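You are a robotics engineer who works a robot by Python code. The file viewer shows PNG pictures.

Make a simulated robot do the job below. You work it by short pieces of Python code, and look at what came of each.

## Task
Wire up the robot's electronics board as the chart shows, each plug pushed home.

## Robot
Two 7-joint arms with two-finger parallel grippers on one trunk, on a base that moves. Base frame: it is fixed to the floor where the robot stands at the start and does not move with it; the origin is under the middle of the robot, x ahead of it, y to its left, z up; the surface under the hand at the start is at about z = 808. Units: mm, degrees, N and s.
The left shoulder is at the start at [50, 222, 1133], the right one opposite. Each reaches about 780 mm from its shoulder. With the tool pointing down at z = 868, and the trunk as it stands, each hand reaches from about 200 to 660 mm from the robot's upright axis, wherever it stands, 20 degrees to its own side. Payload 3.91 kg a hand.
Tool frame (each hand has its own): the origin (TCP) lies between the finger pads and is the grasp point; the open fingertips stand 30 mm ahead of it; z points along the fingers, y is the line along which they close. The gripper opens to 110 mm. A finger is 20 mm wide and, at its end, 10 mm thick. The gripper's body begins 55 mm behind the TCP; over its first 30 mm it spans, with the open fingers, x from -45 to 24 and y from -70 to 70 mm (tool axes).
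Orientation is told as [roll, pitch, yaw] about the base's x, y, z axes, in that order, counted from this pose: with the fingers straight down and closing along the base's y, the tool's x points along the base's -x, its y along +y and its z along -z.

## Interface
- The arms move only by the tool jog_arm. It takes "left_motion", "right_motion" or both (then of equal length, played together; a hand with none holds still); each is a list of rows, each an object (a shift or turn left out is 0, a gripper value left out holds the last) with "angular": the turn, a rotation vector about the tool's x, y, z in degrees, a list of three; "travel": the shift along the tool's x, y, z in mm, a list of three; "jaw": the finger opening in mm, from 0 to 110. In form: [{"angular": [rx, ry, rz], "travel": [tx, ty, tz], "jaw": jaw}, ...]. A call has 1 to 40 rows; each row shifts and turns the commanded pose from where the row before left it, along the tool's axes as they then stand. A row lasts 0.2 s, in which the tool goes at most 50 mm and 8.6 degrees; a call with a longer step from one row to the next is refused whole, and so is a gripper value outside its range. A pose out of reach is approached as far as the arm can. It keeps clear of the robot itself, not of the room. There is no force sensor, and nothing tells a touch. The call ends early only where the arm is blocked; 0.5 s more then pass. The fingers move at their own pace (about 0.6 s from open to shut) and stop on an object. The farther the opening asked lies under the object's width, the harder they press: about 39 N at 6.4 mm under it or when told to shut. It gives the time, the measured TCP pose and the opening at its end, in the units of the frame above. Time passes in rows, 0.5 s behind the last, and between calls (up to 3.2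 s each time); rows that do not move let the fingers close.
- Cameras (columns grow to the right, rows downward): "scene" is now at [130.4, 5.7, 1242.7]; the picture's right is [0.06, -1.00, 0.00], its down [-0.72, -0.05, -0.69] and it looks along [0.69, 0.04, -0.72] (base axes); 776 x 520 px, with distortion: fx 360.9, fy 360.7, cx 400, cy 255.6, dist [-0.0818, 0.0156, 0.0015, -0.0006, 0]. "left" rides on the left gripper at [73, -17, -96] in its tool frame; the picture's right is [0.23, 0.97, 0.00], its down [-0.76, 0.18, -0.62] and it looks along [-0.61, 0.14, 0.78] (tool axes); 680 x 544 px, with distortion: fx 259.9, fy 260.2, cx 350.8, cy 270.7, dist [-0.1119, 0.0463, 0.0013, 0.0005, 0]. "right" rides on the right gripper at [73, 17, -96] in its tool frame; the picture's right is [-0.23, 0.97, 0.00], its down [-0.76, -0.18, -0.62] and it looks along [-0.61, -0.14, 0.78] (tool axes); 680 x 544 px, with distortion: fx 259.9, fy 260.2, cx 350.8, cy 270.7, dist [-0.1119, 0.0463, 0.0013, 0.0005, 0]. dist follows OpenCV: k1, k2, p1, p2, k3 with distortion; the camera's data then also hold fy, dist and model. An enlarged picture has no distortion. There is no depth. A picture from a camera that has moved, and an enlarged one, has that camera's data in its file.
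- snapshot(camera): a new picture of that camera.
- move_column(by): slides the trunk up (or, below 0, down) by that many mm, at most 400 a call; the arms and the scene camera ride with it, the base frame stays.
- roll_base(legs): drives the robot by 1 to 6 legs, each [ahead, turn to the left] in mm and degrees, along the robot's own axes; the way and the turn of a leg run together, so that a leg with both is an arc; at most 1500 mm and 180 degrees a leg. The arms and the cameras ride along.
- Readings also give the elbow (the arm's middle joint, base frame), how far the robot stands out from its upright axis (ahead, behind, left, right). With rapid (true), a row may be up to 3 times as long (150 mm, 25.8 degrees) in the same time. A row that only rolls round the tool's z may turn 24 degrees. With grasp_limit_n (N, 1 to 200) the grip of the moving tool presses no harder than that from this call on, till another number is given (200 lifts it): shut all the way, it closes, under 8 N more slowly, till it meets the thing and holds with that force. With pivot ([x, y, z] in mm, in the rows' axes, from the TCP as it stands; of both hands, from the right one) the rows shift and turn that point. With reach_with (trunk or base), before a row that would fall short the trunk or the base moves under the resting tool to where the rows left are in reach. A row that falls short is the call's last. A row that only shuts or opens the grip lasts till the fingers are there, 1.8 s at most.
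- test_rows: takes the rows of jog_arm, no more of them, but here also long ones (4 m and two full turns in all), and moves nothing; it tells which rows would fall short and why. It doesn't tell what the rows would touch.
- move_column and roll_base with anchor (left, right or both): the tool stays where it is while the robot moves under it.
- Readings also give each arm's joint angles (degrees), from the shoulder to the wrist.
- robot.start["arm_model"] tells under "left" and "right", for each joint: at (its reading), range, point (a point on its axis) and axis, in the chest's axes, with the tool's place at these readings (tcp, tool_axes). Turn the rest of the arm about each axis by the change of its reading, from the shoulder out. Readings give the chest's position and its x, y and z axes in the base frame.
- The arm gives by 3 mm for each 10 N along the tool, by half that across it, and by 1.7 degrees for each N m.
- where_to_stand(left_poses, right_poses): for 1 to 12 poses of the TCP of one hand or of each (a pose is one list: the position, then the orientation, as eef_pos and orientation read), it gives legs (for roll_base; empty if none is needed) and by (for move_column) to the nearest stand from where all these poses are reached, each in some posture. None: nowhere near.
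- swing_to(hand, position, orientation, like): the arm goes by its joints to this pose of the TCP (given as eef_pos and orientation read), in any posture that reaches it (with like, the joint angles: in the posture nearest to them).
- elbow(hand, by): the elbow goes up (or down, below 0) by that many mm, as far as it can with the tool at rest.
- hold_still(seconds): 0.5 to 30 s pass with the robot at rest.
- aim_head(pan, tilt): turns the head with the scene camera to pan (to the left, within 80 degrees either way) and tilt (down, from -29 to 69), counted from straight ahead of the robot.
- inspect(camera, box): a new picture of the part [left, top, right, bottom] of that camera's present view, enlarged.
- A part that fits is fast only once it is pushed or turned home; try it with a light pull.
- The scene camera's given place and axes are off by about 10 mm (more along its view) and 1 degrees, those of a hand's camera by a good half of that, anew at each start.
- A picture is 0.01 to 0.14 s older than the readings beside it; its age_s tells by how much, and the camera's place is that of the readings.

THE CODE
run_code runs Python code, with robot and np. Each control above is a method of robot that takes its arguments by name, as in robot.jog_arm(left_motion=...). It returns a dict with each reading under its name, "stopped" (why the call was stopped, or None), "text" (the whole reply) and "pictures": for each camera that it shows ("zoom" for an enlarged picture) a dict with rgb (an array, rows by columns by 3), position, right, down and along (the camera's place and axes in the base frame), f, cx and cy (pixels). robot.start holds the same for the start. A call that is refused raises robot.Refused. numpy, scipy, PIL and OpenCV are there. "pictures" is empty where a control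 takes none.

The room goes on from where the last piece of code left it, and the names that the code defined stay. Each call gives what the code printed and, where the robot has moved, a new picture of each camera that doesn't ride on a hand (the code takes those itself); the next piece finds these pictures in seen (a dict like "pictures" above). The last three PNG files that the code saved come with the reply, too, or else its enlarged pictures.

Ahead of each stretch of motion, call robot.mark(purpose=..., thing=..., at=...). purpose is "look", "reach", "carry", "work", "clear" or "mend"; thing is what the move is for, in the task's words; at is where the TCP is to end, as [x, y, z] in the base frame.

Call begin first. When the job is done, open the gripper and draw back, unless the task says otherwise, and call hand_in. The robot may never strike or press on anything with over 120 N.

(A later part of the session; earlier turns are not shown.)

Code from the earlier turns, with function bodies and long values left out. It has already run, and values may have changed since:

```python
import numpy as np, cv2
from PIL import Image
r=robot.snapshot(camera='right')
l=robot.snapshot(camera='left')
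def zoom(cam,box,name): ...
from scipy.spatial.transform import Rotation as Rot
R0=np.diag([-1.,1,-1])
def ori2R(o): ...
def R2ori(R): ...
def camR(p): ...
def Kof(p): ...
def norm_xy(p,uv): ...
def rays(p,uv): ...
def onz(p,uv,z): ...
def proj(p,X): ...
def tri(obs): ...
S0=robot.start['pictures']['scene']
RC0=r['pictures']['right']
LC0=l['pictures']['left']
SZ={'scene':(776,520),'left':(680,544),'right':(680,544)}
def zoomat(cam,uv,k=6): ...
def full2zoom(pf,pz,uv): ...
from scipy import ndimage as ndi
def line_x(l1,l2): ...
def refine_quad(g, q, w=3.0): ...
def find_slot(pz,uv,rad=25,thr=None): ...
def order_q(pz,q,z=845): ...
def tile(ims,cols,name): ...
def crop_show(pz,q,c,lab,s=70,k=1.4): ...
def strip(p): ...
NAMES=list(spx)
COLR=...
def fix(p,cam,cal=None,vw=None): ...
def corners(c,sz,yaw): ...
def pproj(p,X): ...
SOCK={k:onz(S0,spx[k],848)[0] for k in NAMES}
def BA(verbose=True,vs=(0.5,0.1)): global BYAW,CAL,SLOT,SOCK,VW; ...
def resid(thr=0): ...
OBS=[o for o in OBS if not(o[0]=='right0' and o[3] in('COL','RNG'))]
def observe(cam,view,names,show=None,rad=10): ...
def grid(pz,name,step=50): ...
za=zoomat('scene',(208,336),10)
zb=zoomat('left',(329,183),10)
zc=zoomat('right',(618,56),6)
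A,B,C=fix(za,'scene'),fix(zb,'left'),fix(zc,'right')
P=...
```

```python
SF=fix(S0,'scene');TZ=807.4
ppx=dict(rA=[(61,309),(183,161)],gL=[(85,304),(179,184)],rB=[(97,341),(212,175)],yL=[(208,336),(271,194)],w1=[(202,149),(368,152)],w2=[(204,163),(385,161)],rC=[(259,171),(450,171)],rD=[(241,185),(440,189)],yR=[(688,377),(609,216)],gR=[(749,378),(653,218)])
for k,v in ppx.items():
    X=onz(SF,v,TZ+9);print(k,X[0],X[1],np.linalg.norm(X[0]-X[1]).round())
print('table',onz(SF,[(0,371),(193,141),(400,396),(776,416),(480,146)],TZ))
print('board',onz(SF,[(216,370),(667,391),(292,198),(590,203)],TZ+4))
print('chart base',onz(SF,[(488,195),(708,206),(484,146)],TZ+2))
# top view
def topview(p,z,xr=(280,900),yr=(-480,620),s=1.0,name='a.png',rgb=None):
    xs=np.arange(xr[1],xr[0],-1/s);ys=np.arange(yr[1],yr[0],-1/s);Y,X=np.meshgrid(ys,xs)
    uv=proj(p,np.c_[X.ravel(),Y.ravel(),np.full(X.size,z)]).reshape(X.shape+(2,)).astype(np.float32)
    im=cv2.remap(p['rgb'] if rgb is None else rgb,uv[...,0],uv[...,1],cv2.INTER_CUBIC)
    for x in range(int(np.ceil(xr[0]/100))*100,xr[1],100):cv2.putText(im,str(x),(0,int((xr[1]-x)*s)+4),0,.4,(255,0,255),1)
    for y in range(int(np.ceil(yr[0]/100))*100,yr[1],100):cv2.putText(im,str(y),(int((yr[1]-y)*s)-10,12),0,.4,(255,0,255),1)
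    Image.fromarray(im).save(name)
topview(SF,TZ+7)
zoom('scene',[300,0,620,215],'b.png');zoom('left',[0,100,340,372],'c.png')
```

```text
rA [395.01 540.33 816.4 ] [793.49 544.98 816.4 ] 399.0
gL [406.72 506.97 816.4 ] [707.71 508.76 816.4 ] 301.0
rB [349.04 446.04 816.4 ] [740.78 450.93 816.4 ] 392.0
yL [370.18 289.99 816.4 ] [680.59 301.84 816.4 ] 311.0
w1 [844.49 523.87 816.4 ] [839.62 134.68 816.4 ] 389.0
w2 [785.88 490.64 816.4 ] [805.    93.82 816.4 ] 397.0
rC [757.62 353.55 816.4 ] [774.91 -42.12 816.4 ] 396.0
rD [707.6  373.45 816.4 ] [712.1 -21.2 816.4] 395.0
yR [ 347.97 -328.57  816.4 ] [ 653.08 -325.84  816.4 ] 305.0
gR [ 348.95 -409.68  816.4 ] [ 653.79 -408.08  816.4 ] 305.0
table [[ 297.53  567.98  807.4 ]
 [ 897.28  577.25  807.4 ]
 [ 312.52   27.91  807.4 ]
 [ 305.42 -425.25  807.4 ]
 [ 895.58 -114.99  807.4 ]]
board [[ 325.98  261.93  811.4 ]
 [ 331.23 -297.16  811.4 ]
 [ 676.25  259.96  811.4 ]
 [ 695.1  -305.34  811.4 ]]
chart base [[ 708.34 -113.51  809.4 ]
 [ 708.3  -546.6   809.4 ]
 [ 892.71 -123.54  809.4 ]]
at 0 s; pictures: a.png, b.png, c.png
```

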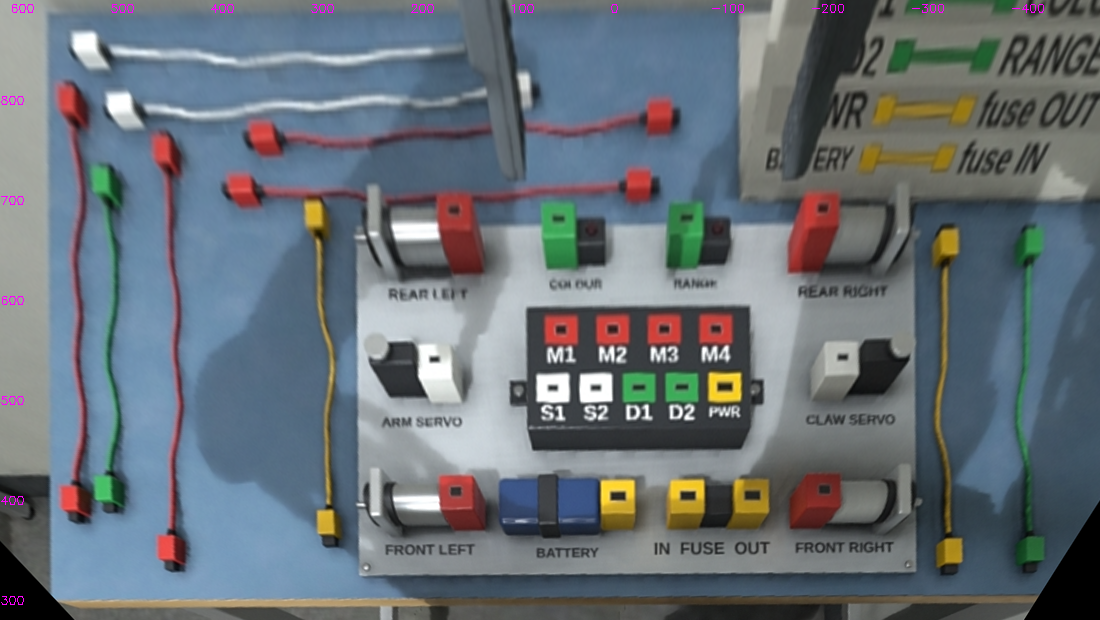

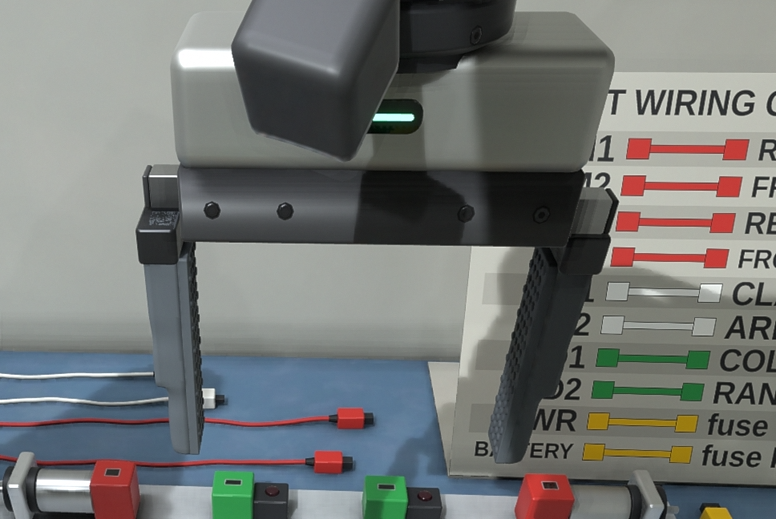

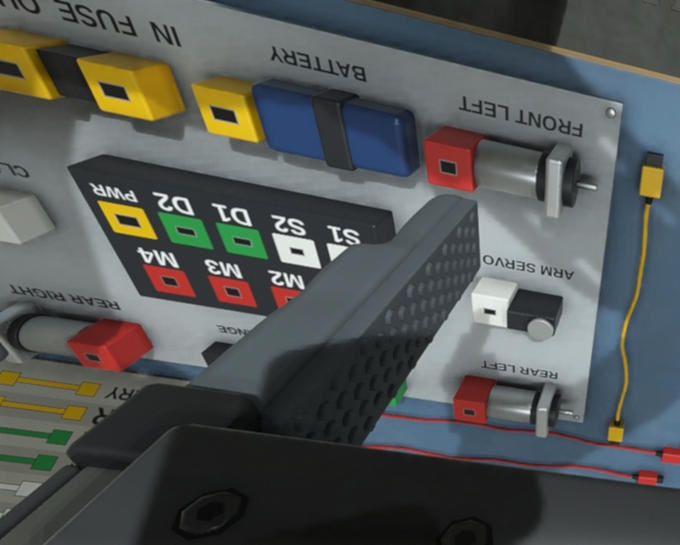

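```python
AM=robot.start['arm_model']
class Arm:
    def __init__(s,h):
        m=AM[h];s.q0=np.array(m['at']);s.lim=np.array(m['range']);s.P=np.array(m['point']);s.A=np.array(m['axis']);s.A/=np.linalg.norm(s.A,axis=1,keepdims=True)
        s.t=np.array(m['tcp']);u,_,vt=np.linalg.svd(np.array(m['tool_axes']).T);s.R=u@vt
        s.K=[np.array([[0,-a[2],a[1]],[a[2],0,-a[0]],[-a[1],a[0],0]]) for a in s.A]
    def fk(s,q):
        R=np.eye(3);t=np.zeros(3);Ps=[];As=[]
        for i in range(7):
            Ps.append(R@s.P[i]+t);As.append(R@s.A[i]);a=np.radians(q[i]-s.q0[i]);K=s.K[i]
            Ri=np.eye(3)+np.sin(a)*K+(1-np.cos(a))*K@K
            t=t+R@(s.P[i]-Ri@s.P[i]);R=R@Ri
        return R@s.t+t,R@s.R,np.array(Ps),np.array(As)
    def ik(s,p,R,q,it=60,mar=3,null=0.0):
        q=np.array(q,float);lo,hi=s.lim[:,0]+mar,s.lim[:,1]-mar;q=np.clip(q,lo,hi)
        for _ in range(it):
            t,Rt,Ps,As=s.fk(q);e=np.r_[p-t,200*Rot.from_matrix(R@Rt.T).as_rotvec()]
            if np.abs(e).max()<.05:break
            J=np.vstack([np.cross(As,t-Ps).T,200*As.T]);w=np.ones(7)
            for _ in range(3):
                Jw=J*w;dq=np.degrees(w*(Jw.T@np.linalg.solve(Jw@Jw.T+100*np.eye(6),e)))
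                bad=((q<=lo+1e-6)&(dq<0))|((q>=hi-1e-6)&(dq>0))
                if not bad.any():break
                w[bad]=0
            dq*=min(1,20/(np.abs(dq).max()+1e-9));q=np.clip(q+dq,lo,hi)
        return q,np.linalg.norm(e)
ARM={h:Arm(h) for h in('left','right')}
def Rz(d):return Rot.from_euler('z',d,degrees=True).as_matrix()
def tochest(p,R,base):  # base=(x,y,heading,chest z)
    Q=Rz(base[2]).T;return Q@(p-np.array([base[0],base[1],base[3]])),Q@R
rng=np.random.default_rng(0)
def sols(h,p,R,base,n=14):
    a=ARM[h];pc,Rc=tochest(p,R,base);out=[]
    w=pc-190*Rc[:,2]
    if np.linalg.norm(w-a.P[1])>600:return out
    for i in range(n):
        q,e=a.ik(pc,Rc,rng.uniform(a.lim[:,0],a.lim[:,1])*.6+.4*a.lim.mean(1))
        if e<.5:
            t,_,Ps,_=a.fk(q);out.append((np.min(np.minimum(q-a.lim[:,0],a.lim[:,1]-q)),q,Ps[3]+[0,0,base[3]]))
    return sorted(out,key=lambda o:-o[0])
def Rpick(yaw,a=35):
    n=np.array([np.cos(np.radians(yaw)),np.sin(np.radians(yaw)),0]);Z=np.array([0,0,1.]);a=np.radians(a)
    z=np.cos(a)*n-np.sin(a)*Z;x=np.sin(a)*n+np.cos(a)*Z;return np.c_[x,np.cross(z,x),z]
def Rins(yaw=0,t=35):
    n=np.array([np.cos(np.radians(yaw)),np.sin(np.radians(yaw)),0]);Z=np.array([0,0,1.]);t=np.radians(t)
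    z=np.sin(t)*n-np.cos(t)*Z;x=-np.cos(t)*n-np.sin(t)*Z;return np.c_[x,np.cross(z,x),z]
for h in ARM:
    a=ARM[h];print(h,np.linalg.norm(a.P[3]-a.P[1]),np.linalg.norm(a.P[5]-a.P[3]))
    q=a.q0.copy();best=max((np.linalg.norm(a.fk(np.r_[q[:3],e,q[4:]])[2][5]-a.P[1]),e) for e in range(2,60,2));print(best)
PL={}
for k,v in ppx.items():
    X=onz(SF,v,TZ+9);d=X[0]-X[1];y=np.degrees(np.arctan2(d[1],d[0]))
    PL[k+'0']=(X[0],y);PL[k+'1']=(X[1],y+180)
for base in [(0,0,0,1133),(120,0,0,1100),(200,0,0,1100)]:
    print('BASE',base)
    for k,(X,y) in PL.items():
        R=Rpick(y);p=np.r_[X[:2],TZ+7]-20*R[:,2]
        s=k+' '+str(X[:2].round())
        for h in ARM:
            o=sols(h,p,R,base,8)
            if o:s+=f' | {h} m{o[0][0]:.0f} {o[0][1].round()} ez{o[0][2][2]:.0f}'
        print(s)
print('wheel',onz(fix(LC0,'left'),[(280,28)],30),onz(fix(RC0,'right'),[(272,15)],30))
```

```text
left 298.28930587602366 288.73617715831875
(np.float64(587.0247314212538), 8)
right 298.3205323138185 288.72744933587455
(np.float64(587.0470959737654), 8)
BASE (0, 0, 0, 1133)
rA0 [395. 540.]
rA1 [793. 545.]
gL0 [407. 507.]
gL1 [708. 509.]
rB0 [349. 446.] | left m13 [ 83.   9. 134.  44.  25. 100. 143.] ez1084
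rB1 [741. 451.]
yL0 [370. 290.] | left m11 [ 88. -11. 136.  56.  34. 100. 154.] ez1107
yL1 [681. 302.] | left m52 [  69.   42.  -95.   69.   23.  -30. -106.] ez1049
w10 [844. 524.]
w11 [840. 135.]
w20 [786. 491.]
w21 [805.  94.]
rC0 [758. 354.]
rC1 [775. -42.]
rD0 [708. 373.]
rD1 [712. -21.]
yR0 [ 348. -329.] | right m12 [  89.   35. -135.   63.  130. -103.   14.] ez1115
yR1 [ 653. -326.] | right m18 [ 30.  -0.  21.  76.  11. -53. 154.] ez884
gR0 [ 349. -410.] | right m17 [ 84.   1. 129.  52.  30.  98. 141.] ez1089
gR1 [ 654. -408.] | right m30 [  54.   53.  -70.   67. -134.   21.   34.] ez1024
BASE (120, 0, 0, 1100)
rA0 [395. 540.] | left m22 [ 81.  12. 115.  56.  34.  93. 122.] ez1049
rA1 [793. 545.] | left m26 [ 67.  47. -80.  28. -51.  25. -49.] ez1019
gL0 [407. 507.] | left m14 [  71.    3.   95.   61. -125. -101.  -66.] ez1003
gL1 [708. 509.] | left m56 [  67.   72.  -91.   74. -102.   11.   13.] ez1055
rB0 [349. 446.] | left m10 [ 66. -13.  92.  88.  60.  97. 104.] ez981
rB1 [741. 451.] | left m36 [  37.   58.  -42.   76. -128.   30.   17.] ez975
yL0 [370. 290.] | left m8 [  76.   58. -104.   98.  116. -107.   43.] ez1054
yL1 [681. 302.] | left m38 [  23.   50.  -35.  106.   16.  -52. -132.] ez923
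w10 [844. 524.]
w11 [840. 135.]
w20 [786. 491.]
w21 [805.  94.]
rC0 [758. 354.]
rC1 [775. -42.]
rD0 [708. 373.] | left m14 [  70.   17.  -80.   40.   25. -101.  -66.] ez1003
rD1 [712. -21.] | left m34 [ 73.  11. -92.  36. -38.  59. -88.] ez1015
yR0 [ 348. -329.] | right m13 [  90.   62. -123.  102.  -63.  102. -145.] ez1089
yR1 [ 653. -326.] | right m5 [  12.   54.  -24.  110. -159.   48.   42.] ez926
gR0 [ 349. -410.] | right m10 [  89.  -13.  122.   94. -143.  -79.  -59.] ez1086
gR1 [ 654. -408.] | right m42 [  37.   76.  -60.  102.   24.  -27. -118.] ez1036
BASE (200, 0, 0, 1100)
rA0 [395. 540.] | left m28 [ 74.   5. 104.  78.  48.  84. 105.] ez1014
rA1 [793. 545.] | left m37 [ 43.  14.  55.  64.  19. -69. 120.] ez901
gL0 [407. 507.] | left m21 [ 73.  -2. 102.  83.  51.  87. 104.] ez1008
gL1 [708. 509.] | left m45 [  64.   86.  -94.   92.   37.   -8. -127.] ez1080
rB0 [349. 446.] | left m15 [ 87.  -8. 119. 105.  41.  67. 109.] ez1073
rB1 [741. 451.] | left m30 [   4.   56.   -5.   95. -134.   38.   12.] ez932
yL0 [370. 290.] | left m14 [  74.   69. -106.  116.  113. -101.   50.] ez1060
yL1 [681. 302.] | left m21 [   1.   54.  -20.  123.   10.  -55. -129.] ez920
w10 [844. 524.]
w11 [840. 135.]
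w20 [786. 491.] | left m27 [ 75.  24. -99.  29.  42. -86. -70.] ez1026
w21 [805.  94.] | left m31 [  78.   20. -106.   33.  -19.   66.  -99.] ez1034
rC0 [758. 354.] | left m19 [  86.   18. -124.   53.   66.  -96.  -47.] ez1070
rC1 [775. -42.] | left m35 [ 64.  12. -68.  48. 113. -58. 106.] ez976
rD0 [708. 373.] | left m16 [  33.   -6.    4.   75.  -64.  -99. -106.] ez864
rD1 [712. -21.] | left m50 [ 74.  27. -96.  73. -45.  41. -74.] ez1021
yR0 [ 348. -329.] | right m5 [  50.   76.  -80.  119.  -75.  110. -135.] ez1044
yR1 [ 653. -326.] | right m18 [ 58.  82. -93. 126.  -1. -44. -89.] ez1065
gR0 [ 349. -410.] | right m10 [-56. 107.  15. 110. 110. -96.  23.] ez1134
gR1 [ 654. -408.] | right m27 [  2.  91. -37. 117.  -2. -26. -88.] ez1092
wheel [[156.54  26.05  30.  ]] [[ 102.64 -214.51   30.  ]]
at 0 s; pictures: none, as the robot has not moved
```

```python
ST=dict(robot.start)
def pose(h,st=None):
    st=st or ST;return np.array(st[h+'_eef_pos'],float),ori2R(st[h+'_orientation'])
def mkrows(p,R,poses):
    rows=[]
    for w in poses:
        p2,R2=np.array(w[0],float),w[1]
        row={'travel':[float(v) for v in R.T@(p2-p)],'angular':[float(v) for v in Rot.from_matrix(R.T@R2).as_rotvec(degrees=True)]}
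        if len(w)>2 and w[2] is not None:row['jaw']=float(w[2])
        rows.append(row);p,R=p2,R2
    return rows
p,R=pose('right')
for z in (1000,870):
    ws=[([x,-10,z],R) for x in (400,300,250,200,170,140,110,80,50,20,-10,-40)]
    t=robot.test_rows(right_motion=mkrows(p,R,ws));print(z,t['text'])
print(t.keys())
for x in (330,280,240,200,160):
    t=robot.test_rows(right_motion=mkrows(p,R,[([400,-20,950],Rins()),([x,-20,900],Rins()),([x,-20,870],Rins())]));print(x,t['text'])
```

```text
1000 right hand would fall short: row 4, 5, 6, 7, 8, 9, 10, 11, 12 (row 4: the arm would meet the robot's body; short by 5.0 mm and 0.0 degrees; the last pose is in reach with the trunk moved by -300.0 mm; with reach_with the robot looks for a place from which the rows are in reach)
870 right hand would fall short: row 5, 6, 7, 8, 9, 10, 11, 12 (row 5: the arm would meet the robot's body; short by 20.0 mm and 0.0 degrees; no clear posture reaches the last pose from here; it does with the base 100.0 mm ahead and 0.0 to the left and the trunk moved by -300.0; with reach_with the robot looks for a place from which the rows are in reach)
dict_keys(['stopped', 'text', 'right hand would fall short', 'pictures'])
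330 every row is in reach
280 every row is in reach
240 right hand would fall short: row 2, 3 (row 2: the arm would meet the robot's body; short by 9.0 mm and 0.0 degrees; no clear posture reaches the last pose from here; it does with the base -100.0 mm ahead and 0.0 to the left; it does with the tool turned by [-9.0, 11.0, -6.0] degrees about the base axes; with reach_with the robot looks for a place from which the rows are in reach)
200 right hand would fall short: row 2, 3 (row 2: the arm would meet the robot's body; short by 50.0 mm and 0.0 degrees; no clear posture reaches the last pose from here; it does with the base -100.0 mm ahead and 0.0 to the left; with reach_with the robot looks for a place from which the rows are in reach)
160 right hand would fall short: row 2, 3 (row 2: the arm would meet the robot's body; short by 90.0 mm and 0.0 degrees; no clear posture reaches the last pose from here; it does with the base -100.0 mm ahead and 0.0 to the left; with reach_with the robot looks for a place from which the rows are in reach)
at 0 s; pictures: scene
```

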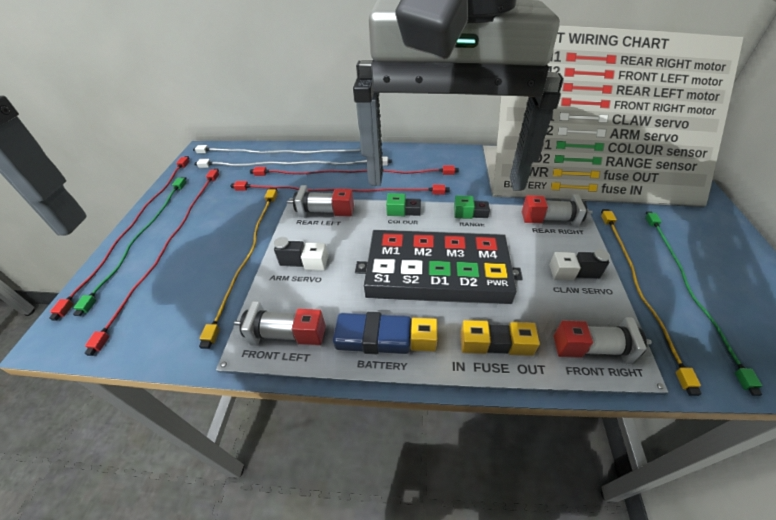

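```python
zg=zoom('scene',[340,0,580,200],'a.png');grid(zg,'a.png');print(zg['rgb'].shape)
zl=zoom('right',[150,170,350,330],'b.png');grid(zl,'b.png')
zr=zoom('right',[420,180,620,340],'c.png');grid(zr,'c.png')
def intool(p,h,st=None):
    t,R=pose(h,st);q=dict(p);q['position']=R.T@(p['position']-t)
    for k in('right','down','along'):q[k]=R.T@p[k]
    return q
def onplane(p,uv,ax,val):
    d=rays(p,uv);t=(val-p['position'][ax])/d[:,ax];return p['position']+d*t[:,None]
print(strip(intool(RC0,'right')));print(strip(intool(LC0,'left')))
```

```text
(519, 776, 3)
{'position': array([ 71.4,  18. , -95.5]), 'right': array([-0.23,  0.97,  0.  ]), 'down': array([-0.76, -0.18, -0.62]), 'along': array([-0.61, -0.14,  0.78]), 'f': 259.9, 'cx': 350.8, 'cy': 270.7, 'fy': 260.2, 'dist': array([-0.11,  0.05,  0.  ,  0.  ,  0.  ]), 'model': 'radial', 'age_s': 0.031}
{'position': array([ 72.46, -18.2 , -94.47]), 'right': array([0.23, 0.97, 0.  ]), 'down': array([-0.76,  0.18, -0.63]), 'along': array([-0.61,  0.14,  0.78]), 'f': 259.9, 'cx': 350.8, 'cy': 270.7, 'fy': 260.2, 'dist': array([-0.11,  0.05,  0.  ,  0.  ,  0.  ]), 'model': 'radial', 'age_s': 0.026}
at 0 s; pictures: a.png, b.png, c.png
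```

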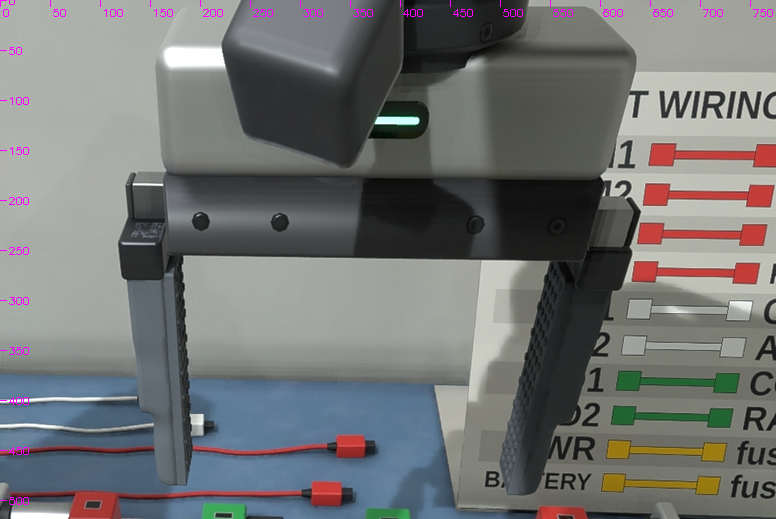

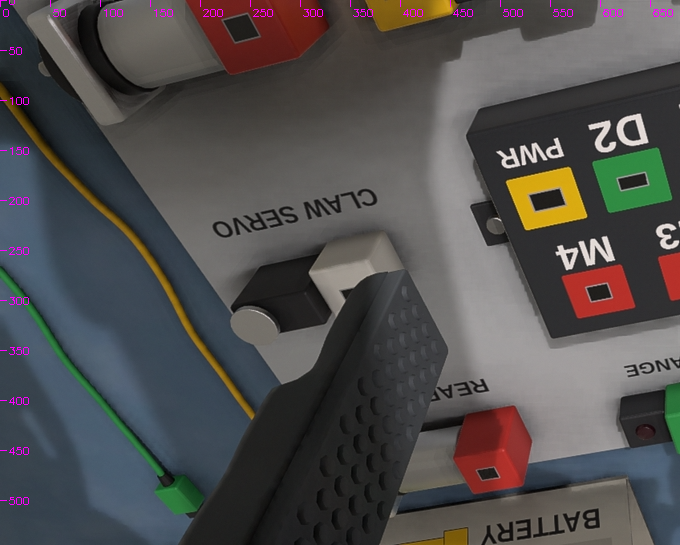

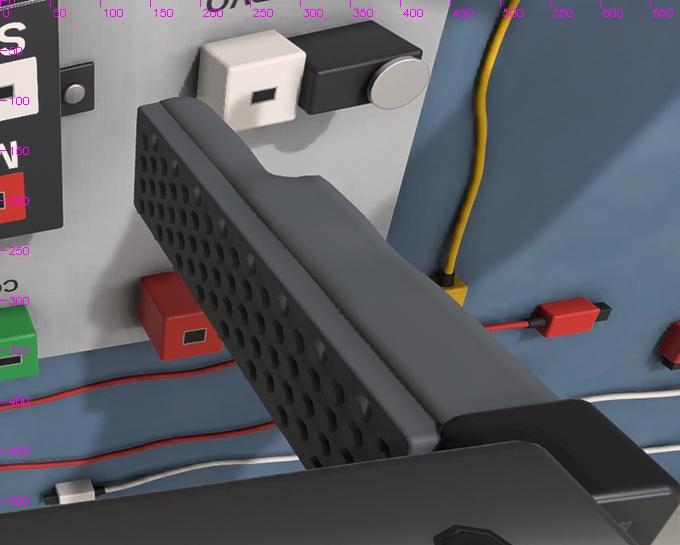

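```python
print(r['text']);print(l.keys())
s=robot.hold_still if False else None
G=intool(fix(zg,'scene'),'right');L_=intool(fix(zl,'right'),'right');R_=intool(fix(zr,'right'),'right')
print('tip +y,+x',tri([(G,(186,484)),(R_,(139,106))]))
print('tip -y,+x',tri([(G,(509,494)),(L_,(403,270))]))
print('from hand cam on y=55',onplane(R_,[(139,106),(135,206),(413,455)],1,55),onplane(L_,[(403,270),(448,350)],1,-55))
R2_=intool(zr,'right');L2_=intool(zl,'right')
print('uncorrected',onplane(R2_,[(139,106),(135,206),(413,455)],1,55),onplane(L2_,[(403,270),(448,350)],1,-55))
print('finger outline',onplane(G,[(186,484),(160,484),(154,413),(140,410),(128,280),(121,278),(121,240),(165,280)],0,10))
print('rail',onplane(G,[(167,255),(585,261),(165,178),(602,178)],0,14))
print('body',onplane(G,[(162,175),(157,60),(634,58),(612,175)],0,24))
print('cam',onplane(G,[(243,133),(350,166),(222,45)],0,85))
```

```text
taken
dict_keys(['stopped', 'text', 'taken', 'pictures'])
tip +y,+x (array([10.74, 56.99, 23.41]), [np.float64(0.08391164337286616), np.float64(0.08391164337287313)])
tip -y,+x (array([  9.35, -54.35,  24.39]), [np.float64(0.14450663457412502), np.float64(0.14450663457410742)])
from hand cam on y=55 [[ 13.89  55.    17.55]
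 [ -4.33  55.    17.25]
 [ 12.79  55.   -52.56]] [[  8.59 -55.    25.9 ]
 [-11.5  -55.    27.05]]
uncorrected [[ 13.93  55.     9.07]
 [ -2.35  55.     8.84]
 [ 13.25  55.   -53.24]] [[ -2.95 -55.    38.93]
 [-24.32 -55.    39.94]]
finger outline [[ 10.    57.02  23.99]
 [ 10.    66.21  24.35]
 [ 10.    66.13  -3.72]
 [ 10.    70.66  -4.68]
 [ 10.    70.33 -47.16]
 [ 10.    72.33 -47.7 ]
 [ 10.    71.18 -58.4 ]
 [ 10.    59.48 -47.36]]
rail [[ 14.    57.82 -56.11]
 [ 14.   -56.51 -56.44]
 [ 14.    57.01 -75.92]
 [ 14.   -54.94 -77.18]]
body [[  24.     56.26  -79.86]
 [  24.     55.67 -104.24]
 [  24.    -51.58 -105.04]
 [  24.    -54.    -81.08]]
cam [[  85.     32.03 -106.61]
 [  85.     12.54 -101.43]
 [  85.     35.53 -119.74]]
at 0 s; pictures: none, as the robot has not moved
```

```python
p,R=pose('right')
Rv=lambda yaw:Rz(yaw)@R0
for z in (800,740,680):
    xs=(300,200,160,130,100,70,40,10,-20,-50,-80)
    ws=[([400,-60,950],Rv(-90))]+[([x,-60,z],Rv(-90)) for x in xs]
    t=robot.test_rows(right_motion=mkrows(p,R,ws));print(z,t['text'][:200])
print(robot.where_to_stand(left_poses=[[845,505,830,*R2ori(Rpick(90))]])['text'])
print(robot.where_to_stand(left_poses=[[708,355,830,*R2ori(Rpick(90))],[758,335,830,*R2ori(Rpick(90))],[775,545,830,*R2ori(Rpick(0))]])['text'])
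print('table front edge',onz(SF,[(100,378),(200,385),(300,390),(400,395),(500,400),(600,405),(700,410)],TZ))
print('legs',onz(SF,[(237,472),(620,492)],0))
```

```text
800 right hand would fall short: row 4, 5, 6, 7, 8, 9, 10, 11, 12 (row 4: the arm would meet the robot's body; short by 9.0 mm and 0.0 degrees; no clear posture reaches the last pose from here; it does wi
740 right hand would fall short: row 4, 5, 6, 7, 8, 9, 10, 11, 12 (row 4: the arm would meet the robot's body; short by 10.0 mm and 0.0 degrees; no clear posture reaches the last pose from here; it does w
680 right hand would fall short: row 3, 4, 5, 6, 7, 8, 9, 10, 11, 12 (row 3: the arm would meet the robot's body; short by 24.0 mm and 0.0 degrees; no clear posture reaches the last pose from here; it doe
legs: [[0.0, 71.6], [237.2, 0.0], [0.0, -131.6]]
by: -200.0
legs: [[0.0, 26.6], [167.7, 0.0], [0.0, -41.6]]
by: -200.0
table front edge [[ 302.33  416.03  807.4 ]
 [ 306.44  276.84  807.4 ]
 [ 311.15  149.27  807.4 ]
 [ 313.74   28.    807.4 ]
 [ 314.31  -90.58  807.4 ]
 [ 313.02 -209.74  807.4 ]
 [ 310.29 -332.    807.4 ]]
legs [[ 353.12  544.63    0.  ]
 [ 369.31 -619.75    0.  ]]
at 0 s; pictures: scene
```

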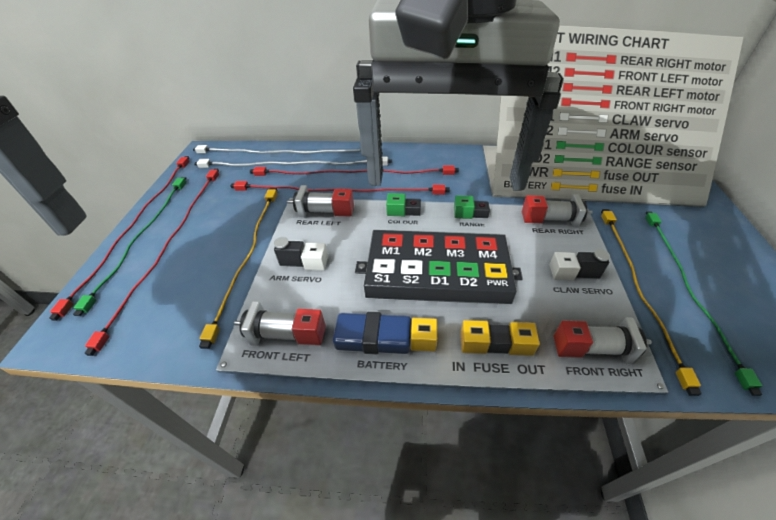

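```python
NOSE={'r':[9,9,7],'w':[9,8,4],'g':[9,11,4.4],'y':[9,13,7]}
BODY=np.array([24.,18,14]);RAD=1.5
def raybox(o,P,c,R,hs):
    # is the segment o->P blocked by box
    o2=(o-c)@R;d=(P-c)@R-o2;d=np.where(np.abs(d)<1e-9,1e-9,d)
    t1=(-hs-o2)/d;t2=(hs-o2)/d;tn=np.minimum(t1,t2).max(1);tf=np.maximum(t1,t2).min(1)
    return (tn<tf)&(tn<1)&(tf>0)
def box_edges(c,hs,cam,r=0,step=1.0,trim=0.8):
    out=[];h=np.array(hs)-r
    for ax in range(3):
        i,j=[k for k in range(3) if k!=ax]
        for si in(-1,1):
            for sj in(-1,1):
                vi=si*(cam[i]-c[i])>h[i];vj=sj*(cam[j]-c[j])>h[j]
                if vi==vj:continue
                n=max(2,int(2*(h[ax]-trim)/step)+1)
                for s in np.linspace(-h[ax]+trim,h[ax]-trim,n):
                    P=np.array(c,float);P[ax]+=s;P[i]+=si*h[i];P[j]+=sj*h[j];T=np.eye(3)[ax]
                    N=np.cross(T,P-cam);N/=np.linalg.norm(N)
                    if N@(P-c-s*T)<0:N=-N
                    out.append((P+r*N,T,N))
    return out
def plug_samples(c,R,col,campos,occ=(),dims=None):
    body,nose,rad=dims or (BODY,NOSE[col],RAD)
    cam=R.T@(campos-c);hb=np.array(body)/2;hn=np.array(nose)/2;cn=np.array([hb[0]+hn[0],0,0]);I=np.eye(3)
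    eb=box_edges(np.zeros(3),hb,cam,rad,1.0,.5);en=box_edges(cn,hn,cam,0,.6,.7)
    P=np.array([e[0] for e in eb+en]);T=np.array([e[1] for e in eb+en]);N=np.array([e[2] for e in eb+en]);isn=np.r_[np.zeros(len(eb),bool),np.ones(len(en),bool)]
    far=cam+(P-cam)*1.5
    bad=np.where(isn,raybox(cam,P+(cam-P)*.003,np.zeros(3),I,hb-.3),raybox(cam,far,cn,I,hn+.5))
    bad|=~isn&raybox(cam,far,np.array([-hb[0]-6,0,0]),I,np.array([6,4.5,4.5]))
    bad|=isn&(np.abs(P[:,0]-hb[0])<.05)&(cam[0]<hb[0])
    Pw=P@R.T+c
    for (oc,oR,oh) in occ:bad|=raybox(campos,Pw,oc,oR,oh)
    k=~bad;return P[k],T[k],N[k],isn[k]
def finger_occ(t,R,g,m=.7):
    o=[(t+R@[0,s*(g/2+8),-13],R,np.array([10+m,8+m,43+m])) for s in(-1,1)]
    return o+[(t+R@[0,0,-68],R,np.array([16,60,14.]))]
def edge_search(img,uv,nn,rng_,tt):
    o=np.arange(-rng_-1,rng_+1.01,.5);acc=0
    for w in(-1.5,0,1.5):
        xy=uv[:,None,:]+o[None,:,None]*nn[:,None,:]+w*tt[:,None,:]
        acc=acc+np.stack([ndi.map_coordinates(img[...,ch],[xy[...,1],xy[...,0]],order=1,mode='nearest') for ch in range(3)],-1)/3
    g=np.linalg.norm(acc[:,2:]-acc[:,:-2],axis=2);oo=o[1:-1]
    gw=np.sqrt(g)*np.exp(-.5*(oo/(rng_*.8))**2)
    pk=np.zeros_like(g,bool);pk[:,1:-1]=(g[:,1:-1]>=g[:,:-2])&(g[:,1:-1]>=g[:,2:])
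    j=np.clip((gw*pk).argmax(1),1,len(oo)-2);i=np.arange(len(uv));a,b,c=g[i,j-1],g[i,j],g[i,j+1]
    off=oo[j]+.5*np.clip(.5*(a-c)/(a-2*b+c-1e-9),-1,1)
    return off,b*pk[i,j]
def fit_plug(views,c,R,col,sig,rngs=(3,2,1.2,.8,.5,.4),show=None,dims=None,fitdims=False,label=''):
    # views: list of (fixed pinhole picture with rgb, occluders); sig: prior sd in the plug frame (x,y,z mm; rx,ry,rz deg)
    c0,R0_=np.array(c,float),R.copy();x=np.zeros(6);sig=np.array(sig,float)
    body,nose,rad=dims or (BODY,NOSE[col],RAD);d0=np.r_[body,nose];dd=np.zeros(6)
    ims=[np.sqrt(ndi.gaussian_filter(v[0]['rgb'].astype(float),(.9,.9,0))+8)*20 for v in views]
    def P_(x):return c0+R0_@x[:3],R0_@Rot.from_rotvec(np.radians(x[3:6])).as_matrix()
    for rg in rngs:
        c,R=P_(x);M=[];dm=d0+dd
        for (p,occ),im in zip(views,ims):
            P,T,N,isn=plug_samples(c,R,col,p['position'],occ,(dm[:3],dm[3:],rad))
            if len(P)==0:continue
            Pw=P@R.T+c;uv=pproj(p,Pw);tt=pproj(p,Pw+.1*T@R.T)-uv;tt/=np.linalg.norm(tt,axis=1,keepdims=True);nn=np.c_[tt[:,1],-tt[:,0]]
            sc=p['f']/((c-p['position'])@p['along']);off,st=edge_search(im,uv,nn,max(2.,rg*sc),tt)
            H,W=im.shape[:2];k=(st>2.0)&(uv[:,0]>3)&(uv[:,0]<W-3)&(uv[:,1]>3)&(uv[:,1]<H-3)
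            M.append((p,P[k],(uv+off[:,None]*nn)[k],nn[k],np.minimum(1,st[k]/10)**.5/max(.6,.07*sc),isn[k],sc))
        def res(z):
            c,R=P_(z);out=[];e=z[6:]-dd if fitdims else np.zeros(6)
            for p,P,m,nn,w,isn,sc in M:
                Q=P.copy();Q[~isn]*=1+e[:3]/dm[:3]
                Q[isn,0]=(Q[isn,0]-dm[0]/2)*(1+e[3]/dm[3])+(dm[0]+e[0])/2;Q[isn,1:]*=1+e[4:]/dm[4:]
                out.append(((pproj(p,Q@R.T+c)-m)*nn).sum(1)*w)
            return np.concatenate(out)
        z=np.r_[x,dd] if fitdims else x.copy();sg=np.r_[sig,[1]*6] if fitdims else sig
        for it in range(6):
            r0=res(z);J=np.array([(res(z+1e-3*e)-r0)/1e-3 for e in np.eye(len(z))]).T
            k=max(1.,rg*2.5 if it<3 else rg*1.5);w=1/(1+(r0/k)**2)/4
            Hs=(J.T*w)@J+np.diag(1/sg**2);z=z-np.linalg.solve(Hs,(J.T*w)@r0+z/sg**2)
        x=z[:6]
        if fitdims:dd=z[6:]
    c,R=P_(x);r0=res(z);info=dict(x=x,sd=np.sqrt(np.diag(np.linalg.inv(Hs)))[:6],inl=round(float((np.abs(r0)<1.5).mean()),2),n=len(r0),dims=d0+dd)
    dm=d0+dd;info['ims']=[draw_plug(p,c,R,col,occ,(dm[:3],dm[3:],rad),label) for p,occ in views]
    if show:tile(info['ims'],3,show)
    return c,R,info
def draw_plug(p,c,R,col,occ=(),dims=None,label='',S=400,mm=24,extra=None):
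    P,T,N,isn=plug_samples(c,R,col,p['position'],occ,dims);cc=pproj(p,c+R@[4,0,0])[0];sc=p['f']/((c-p['position'])@p['along']);k=S/(2*mm*sc)
    A=np.array([[k,0,S/2-k*cc[0]],[0,k,S/2-k*cc[1]]]);im=cv2.warpAffine(p['rgb'],A,(S,S),flags=cv2.INTER_CUBIC)
    im=(255*(im/255.)**.75).astype(np.uint8)
    if len(P):
        for u in pproj(p,P@R.T+c)@A[:,:2].T+A[:,2]:cv2.circle(im,(int(round(u[0]*4)),int(round(u[1]*4))),4,(0,255,255),-1,cv2.LINE_AA,2)
    if extra is not None:
        for u in pproj(p,extra)@A[:,:2].T+A[:,2]:cv2.circle(im,(int(round(u[0]*4)),int(round(u[1]*4))),6,(255,0,255),-1,cv2.LINE_AA,2)
    cv2.putText(im,label,(2,14),0,.5,(255,255,0),1);return im
def look(cam,X,mm=30,kmax=6):
    pf=robot.snapshot(camera=cam)['pictures'][cam];px=fix(pf,cam);d=(X-px['position'])@px['along'];uv=proj(px,X)[0]
    k=np.clip(SZ[cam][1]/(2*mm*pf['f']/d),1.2,kmax);return fix(zoomat(cam,uv,k),cam)
def pinfo(i):return f"x{i['x']} sd{i['sd']} inl {i['inl']} n {i['n']}"
ims=[];PLUG={}
for k,(X,y) in PL.items():
    if k=='w11':continue
    c=np.r_[onz(SF,ppx[k[:-1]][int(k[-1])],TZ+7)[0]]
    v=[(look('scene',c),())]
    c,R,i=fit_plug(v,c,Rz(y),k[0],[5,5,.01,.01,.01,8],rngs=(6,4,3,2,1.2,.8,.5),label=k)
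    PLUG[k]=(c,R);print(k,c,np.degrees(np.arctan2(R[1,0],R[0,0])).round(1),i['inl']);ims.append(cv2.resize(i['ims'][0],(250,250),interpolation=cv2.INTER_AREA))
tile(ims,5,'a.png')
c,R=PLUG['yL0']
c,R,i=fit_plug([(look(cm,c),()) for cm in SZ],c,R,'y',[3,3,3,1,1,3],show='b.png',fitdims=True);print(c,pinfo(i),i['dims'])
```

```text
rA0 [398.74 541.76 814.4 ] 177.8 0.62
rA1 [790.67 543.8  814.4 ] 3.4 0.78
gL0 [408.48 508.12 814.4 ] 178.0 0.69
gL1 [711.46 510.01 814.4 ] 2.9 0.64
rB0 [350.2  446.29 814.4 ] 177.4 0.56
rB1 [742.21 450.23 814.4 ] 3.3 0.69
yL0 [374.84 290.79 814.4 ] -176.3 0.72
yL1 [683.43 302.57 814.4 ] 3.8 0.76
w10 [846.32 525.82 814.4 ] 88.0 0.82
w20 [787.59 491.95 814.4 ] 91.8 0.68
w21 [807.66  97.14 814.4 ] -95.2 0.65
rC0 [758.8  352.17 814.4 ] 91.0 0.76
rC1 [780.15 -39.19 814.4 ] -85.9 0.89
rD0 [706.87 373.46 814.4 ] 87.9 0.7
rD1 [712.21 -18.59 814.4 ] -87.6 0.87
yR0 [ 346.89 -327.79  814.4 ] -178.1 0.69
yR1 [ 649.52 -324.17  814.4 ] -1.6 0.67
gR0 [ 348.79 -409.29  814.4 ] 178.3 0.68
gR1 [ 651.46 -407.75  814.4 ] -3.7 0.67
[374.59 290.   814.72] x[ 0.3   0.78  0.32  0.7   0.16 -1.63] sd[0.04 0.05 0.08 0.56 0.29 0.19] inl 0.94 n 413 [23.6  16.91 12.9   8.97 12.56  6.87]
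at 0 s; pictures: a.png, b.png
```

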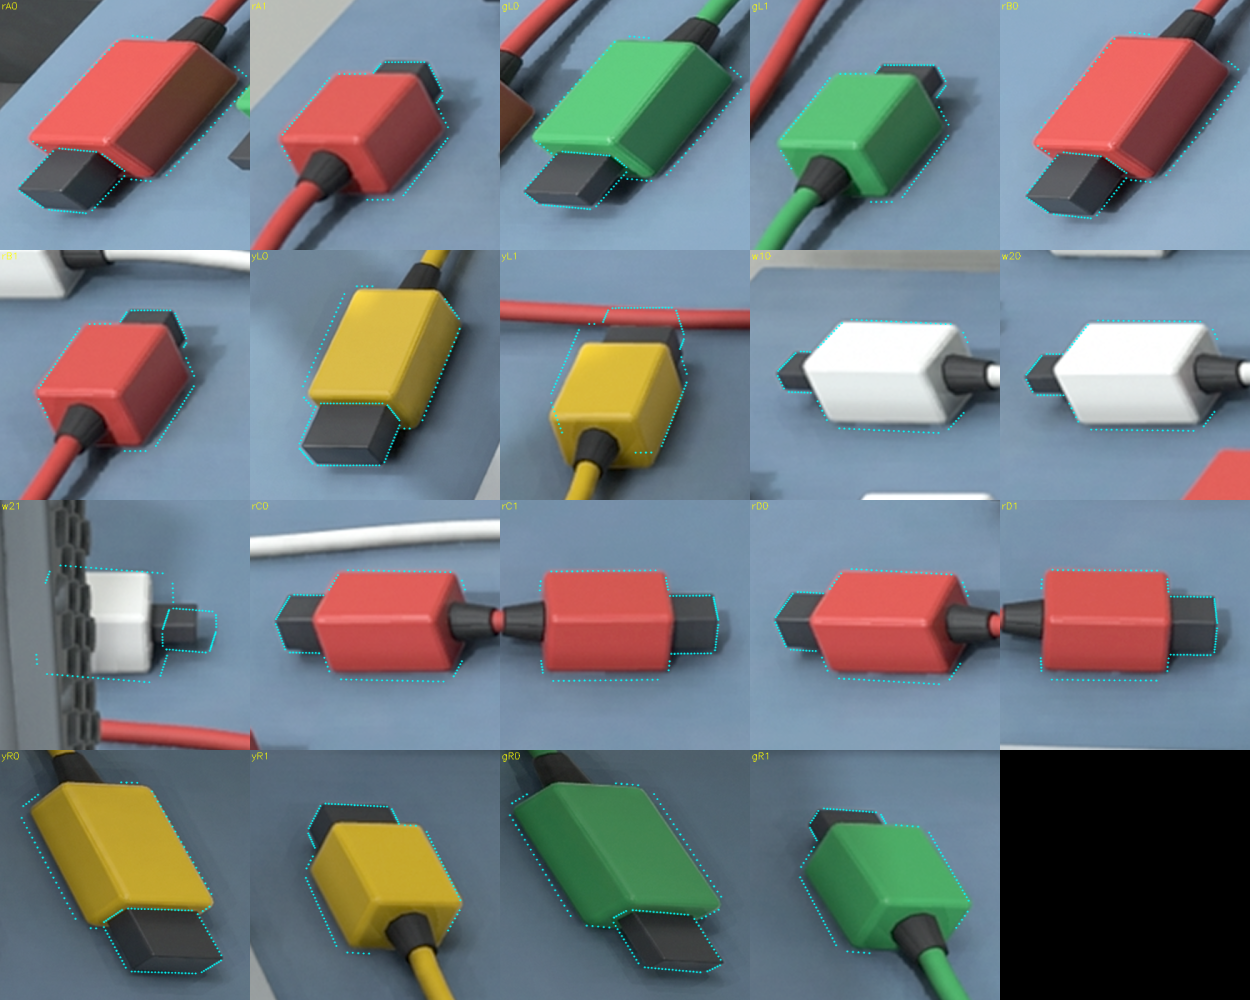

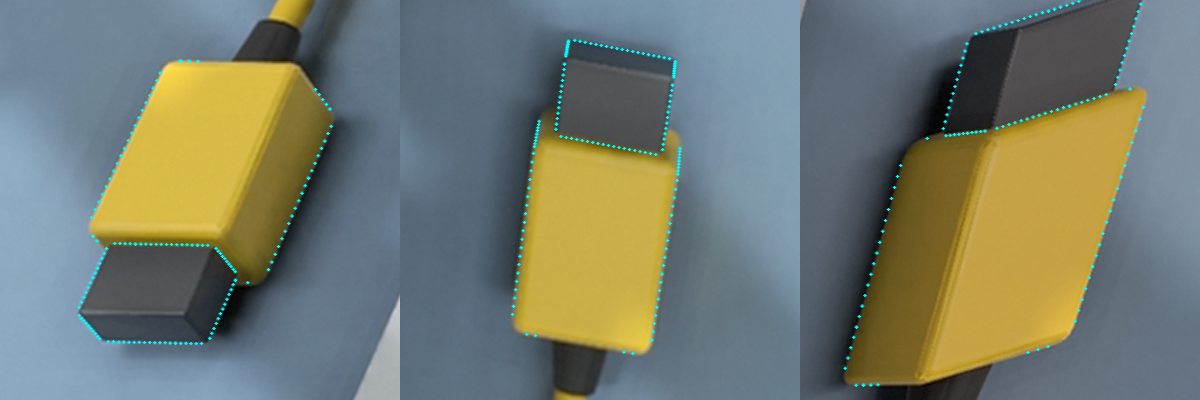

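```python
BODY=np.array([23.8,17.,13.]);NOSE={'r':[9,8.7,6.9],'w':[9,7.7,3.9],'g':[9,10.7,4.1],'y':[9,12.7,6.9]};TZ=808.2
def yawof(R):return np.degrees(np.arctan2(R[1,0],R[0,0]))
for k,(X,y) in PL.items():
    if k in('w11','w21'):continue
    c=np.r_[onz(SF,ppx[k[:-1]][int(k[-1])],TZ+6.5)[0]]
    if k=='yL1':c=c+[-1.5,0,0]
    c,R,i=fit_plug([(look('scene',c),())],c,Rz(y),k[0],[5,5,.01,.01,.01,8],rngs=(4,3,2,1.2,.8,.5),label=k)
    PLUG[k]=(c,R);print(k,c,yawof(R).round(1),i['inl'])
PLUG0=dict(PLUG)
robot.mark(purpose='reach',thing='first red lead',at=[480,305,1107])
res=robot.roll_base(legs=[[180,0]]);ST.update(res);print(res['text'])
```

```text
rA0 [398.55 542.35 814.7 ] -179.8 0.79
rA1 [790.82 544.5  814.7 ] 1.3 0.85
gL0 [408.33 508.89 814.7 ] -179.5 0.91
gL1 [711.38 510.74 814.7 ] 1.2 0.85
rB0 [350.03 447.16 814.7 ] -179.4 0.82
rB1 [742.15 450.96 814.7 ] 1.0 0.88
yL0 [374.63 289.81 814.7 ] -177.6 0.88
yL1 [683.14 301.48 814.7 ] 3.3 0.82
w10 [847.01 526.11 814.7 ] 90.1 0.89
w20 [787.66 492.25 814.7 ] 92.3 0.77
rC0 [759.53 352.31 814.7 ] 93.5 0.88
rC1 [780.96 -39.26 814.7 ] -87.6 0.82
rD0 [707.54 373.47 814.7 ] 90.8 0.87
rD1 [712.91 -18.68 814.7 ] -89.7 0.84
yR0 [ 346.72 -328.47  814.7 ] -179.6 0.61
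yR1 [ 649.49 -324.79  814.7 ] 0.7 0.85
gR0 [ 348.48 -409.13  814.7 ] 179.8 0.77
gR1 [ 651.32 -408.26  814.7 ] -0.4 0.83
time: 1.8
left_eef_pos: [481.1, 304.7, 1106.4]
left_orientation: [0.0, 0.1, -0.1]
left_finger_gap: 110.0
left_joint angles: [0.5, 120.4, 21.0, 124.0, 126.7, -88.9, 39.3]
left_elbow: [246.0, 475.0, 1290.9]
right_eef_pos: [583.1, -9.9, 1074.1]
right_orientation: [0.0, 0.0, -0.1]
right_finger_gap: 110.0
right_joint angles: [101.2, 15.1, -78.7, 92.8, -78.2, 103.4, -99.9]
right_elbow: [514.4, -279.4, 1194.1]
trunk travel left (down, up): [-375.0, 107.0]
robot x, y, heading: [178.6, -0.5, -0.1]
stands out: [449.0, 293.0, 550.0, 341.0]
chest position: [179.5, -0.6, 1133.4]
chest axes: [[1.0, -0.0015, -0.0004], [0.0015, 1.0, 0.0], [0.0004, 0.0, 1.0]]
head pan, tilt: [3.6, 46.4]
at 2 s; pictures: scene, 168_zoom.png, 170_zoom.png, 172_zoom.png
```

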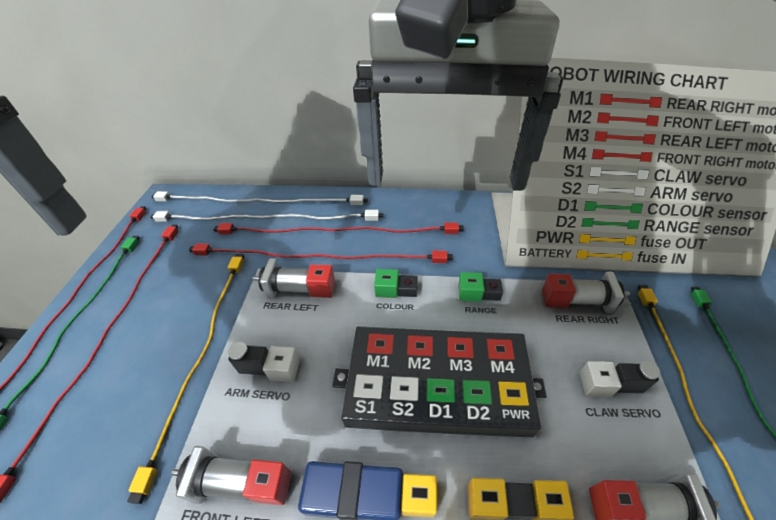

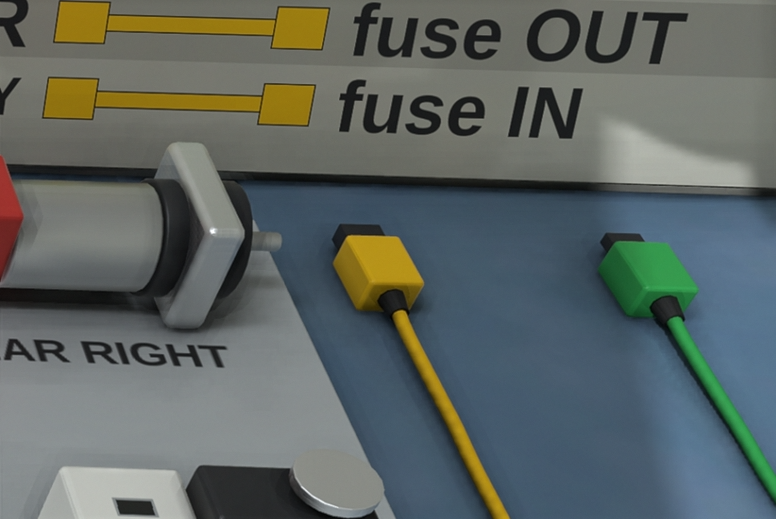

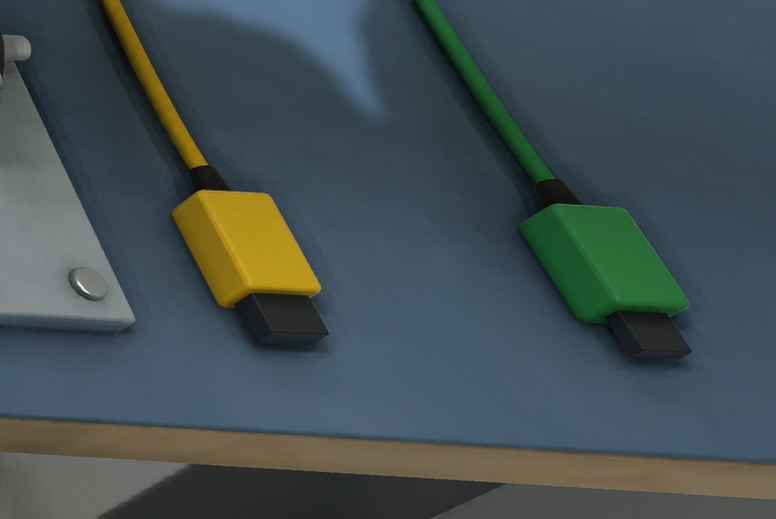

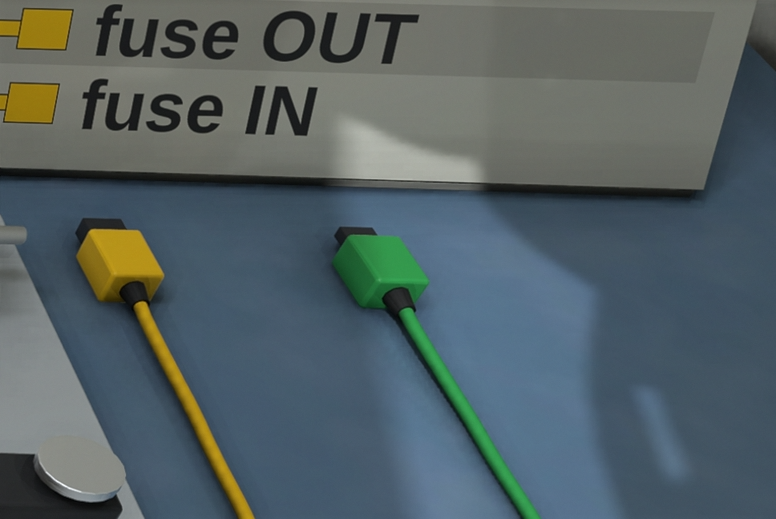

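```python
for cam,fn in (('scene','a.png'),('right','b.png'),('left','c.png')):
    g=observe(cam,cam+'1',NAMES,fn,rad=22);print(cam,len(g),np.mean(list(g.values()),0) if g else None)
    print(strip(robot.snapshot(camera=cam)['pictures'][cam])['position'])
BA();resid(2)
```

```text
scene 20 [ 5.4  -7.59]
[ 309.9    5.5 1242.6]
right 14 [-1.4   6.82]
[ 511.     8.2 1170.9]
left 11 [ 7.98 11.54]
[ 408.1  289.1 1202.5]
rms 0.41527654522584495 yaw 0.07508765211272045 {'r': array([ 8.22, 10.25]), 'w': array([5.19, 9.17]), 'g': array([ 5.55, 12.19]), 'y': array([ 8.22, 14.24])}
M1 [539.89  53.71 843.18] [4.49 3.88] 5.1
M2 [540.09   5.66 843.18] [4.5 3.9] 5.1
M3 [540.27 -42.39 843.18] [4.52 3.92] 5.1
M4 [540.47 -90.39 843.18] [4.54 3.94] 5.1
S1 [485.7   61.5  843.18] [4.47 3.86] 5.1
S2 [485.87  21.46 843.18] [4.48 3.87] 5.1
D1 [486.15 -18.62 843.18] [4.49 3.88] 5.1
D2 [486.32 -58.66 843.18] [4.51 3.9 ] 5.1
PWR [486.48 -98.63 843.18] [4.52 3.92] 5.1
FL [384.35 149.14 851.24] [4.45 3.82] 5.09
BAT [384.99   0.99 843.15] [4.47 3.85] 5.1
FIN [385.26 -64.04 843.16] [4.49 3.88] 5.1
FOUT [ 385.52 -124.09  843.16] [4.52 3.91] 5.1
FR [ 385.76 -187.1   851.24] [4.55 3.95] 5.09
RL [640.44 150.2  851.24] [4.53 3.93] 5.09
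COL [645.94  56.15 841.1 ] [4.54 3.94] 5.1
RNG [646.44 -63.94 841.1 ] [4.57 3.99] 5.1
RR [ 641.87 -185.99  851.24] [4.63 4.05] 5.09
ARM [512.28 171.72 843.18] [4.47 3.86] 5.1
CLAW [ 513.85 -208.56  843.18] [4.59 4.  ] 5.1
scene [-4.19 -1.69 16.84 -0.42 -0.64  0.25] [3.84 2.81 6.15 0.08 0.14 0.14]
left [ 1.55  0.84  3.76 -0.06  0.13  0.2 ] [3.69 2.85 6.14 0.09 0.13 0.15]
right [-7.39 -0.53 -6.73  0.23  0.   -0.13] [4.05 2.74 6.02 0.11 0.13 0.15]
left0 [-0.03  0.68  0.38  0.05 -0.04 -0.02]
left1 [ 0.05 -0.57 -0.4  -0.04  0.04  0.02]
right0 [ 0.13 -0.17  0.03 -0.    0.09 -0.02]
right1 [-0.18  0.12 -0.01  0.   -0.07  0.02]
scene0 [-0.09 -0.32 -0.04 -0.   -0.    0.  ]
scene1 [ 0.11  0.36  0.03  0.01  0.01 -0.  ]
at 2 s; pictures: a.png, b.png, c.png
```

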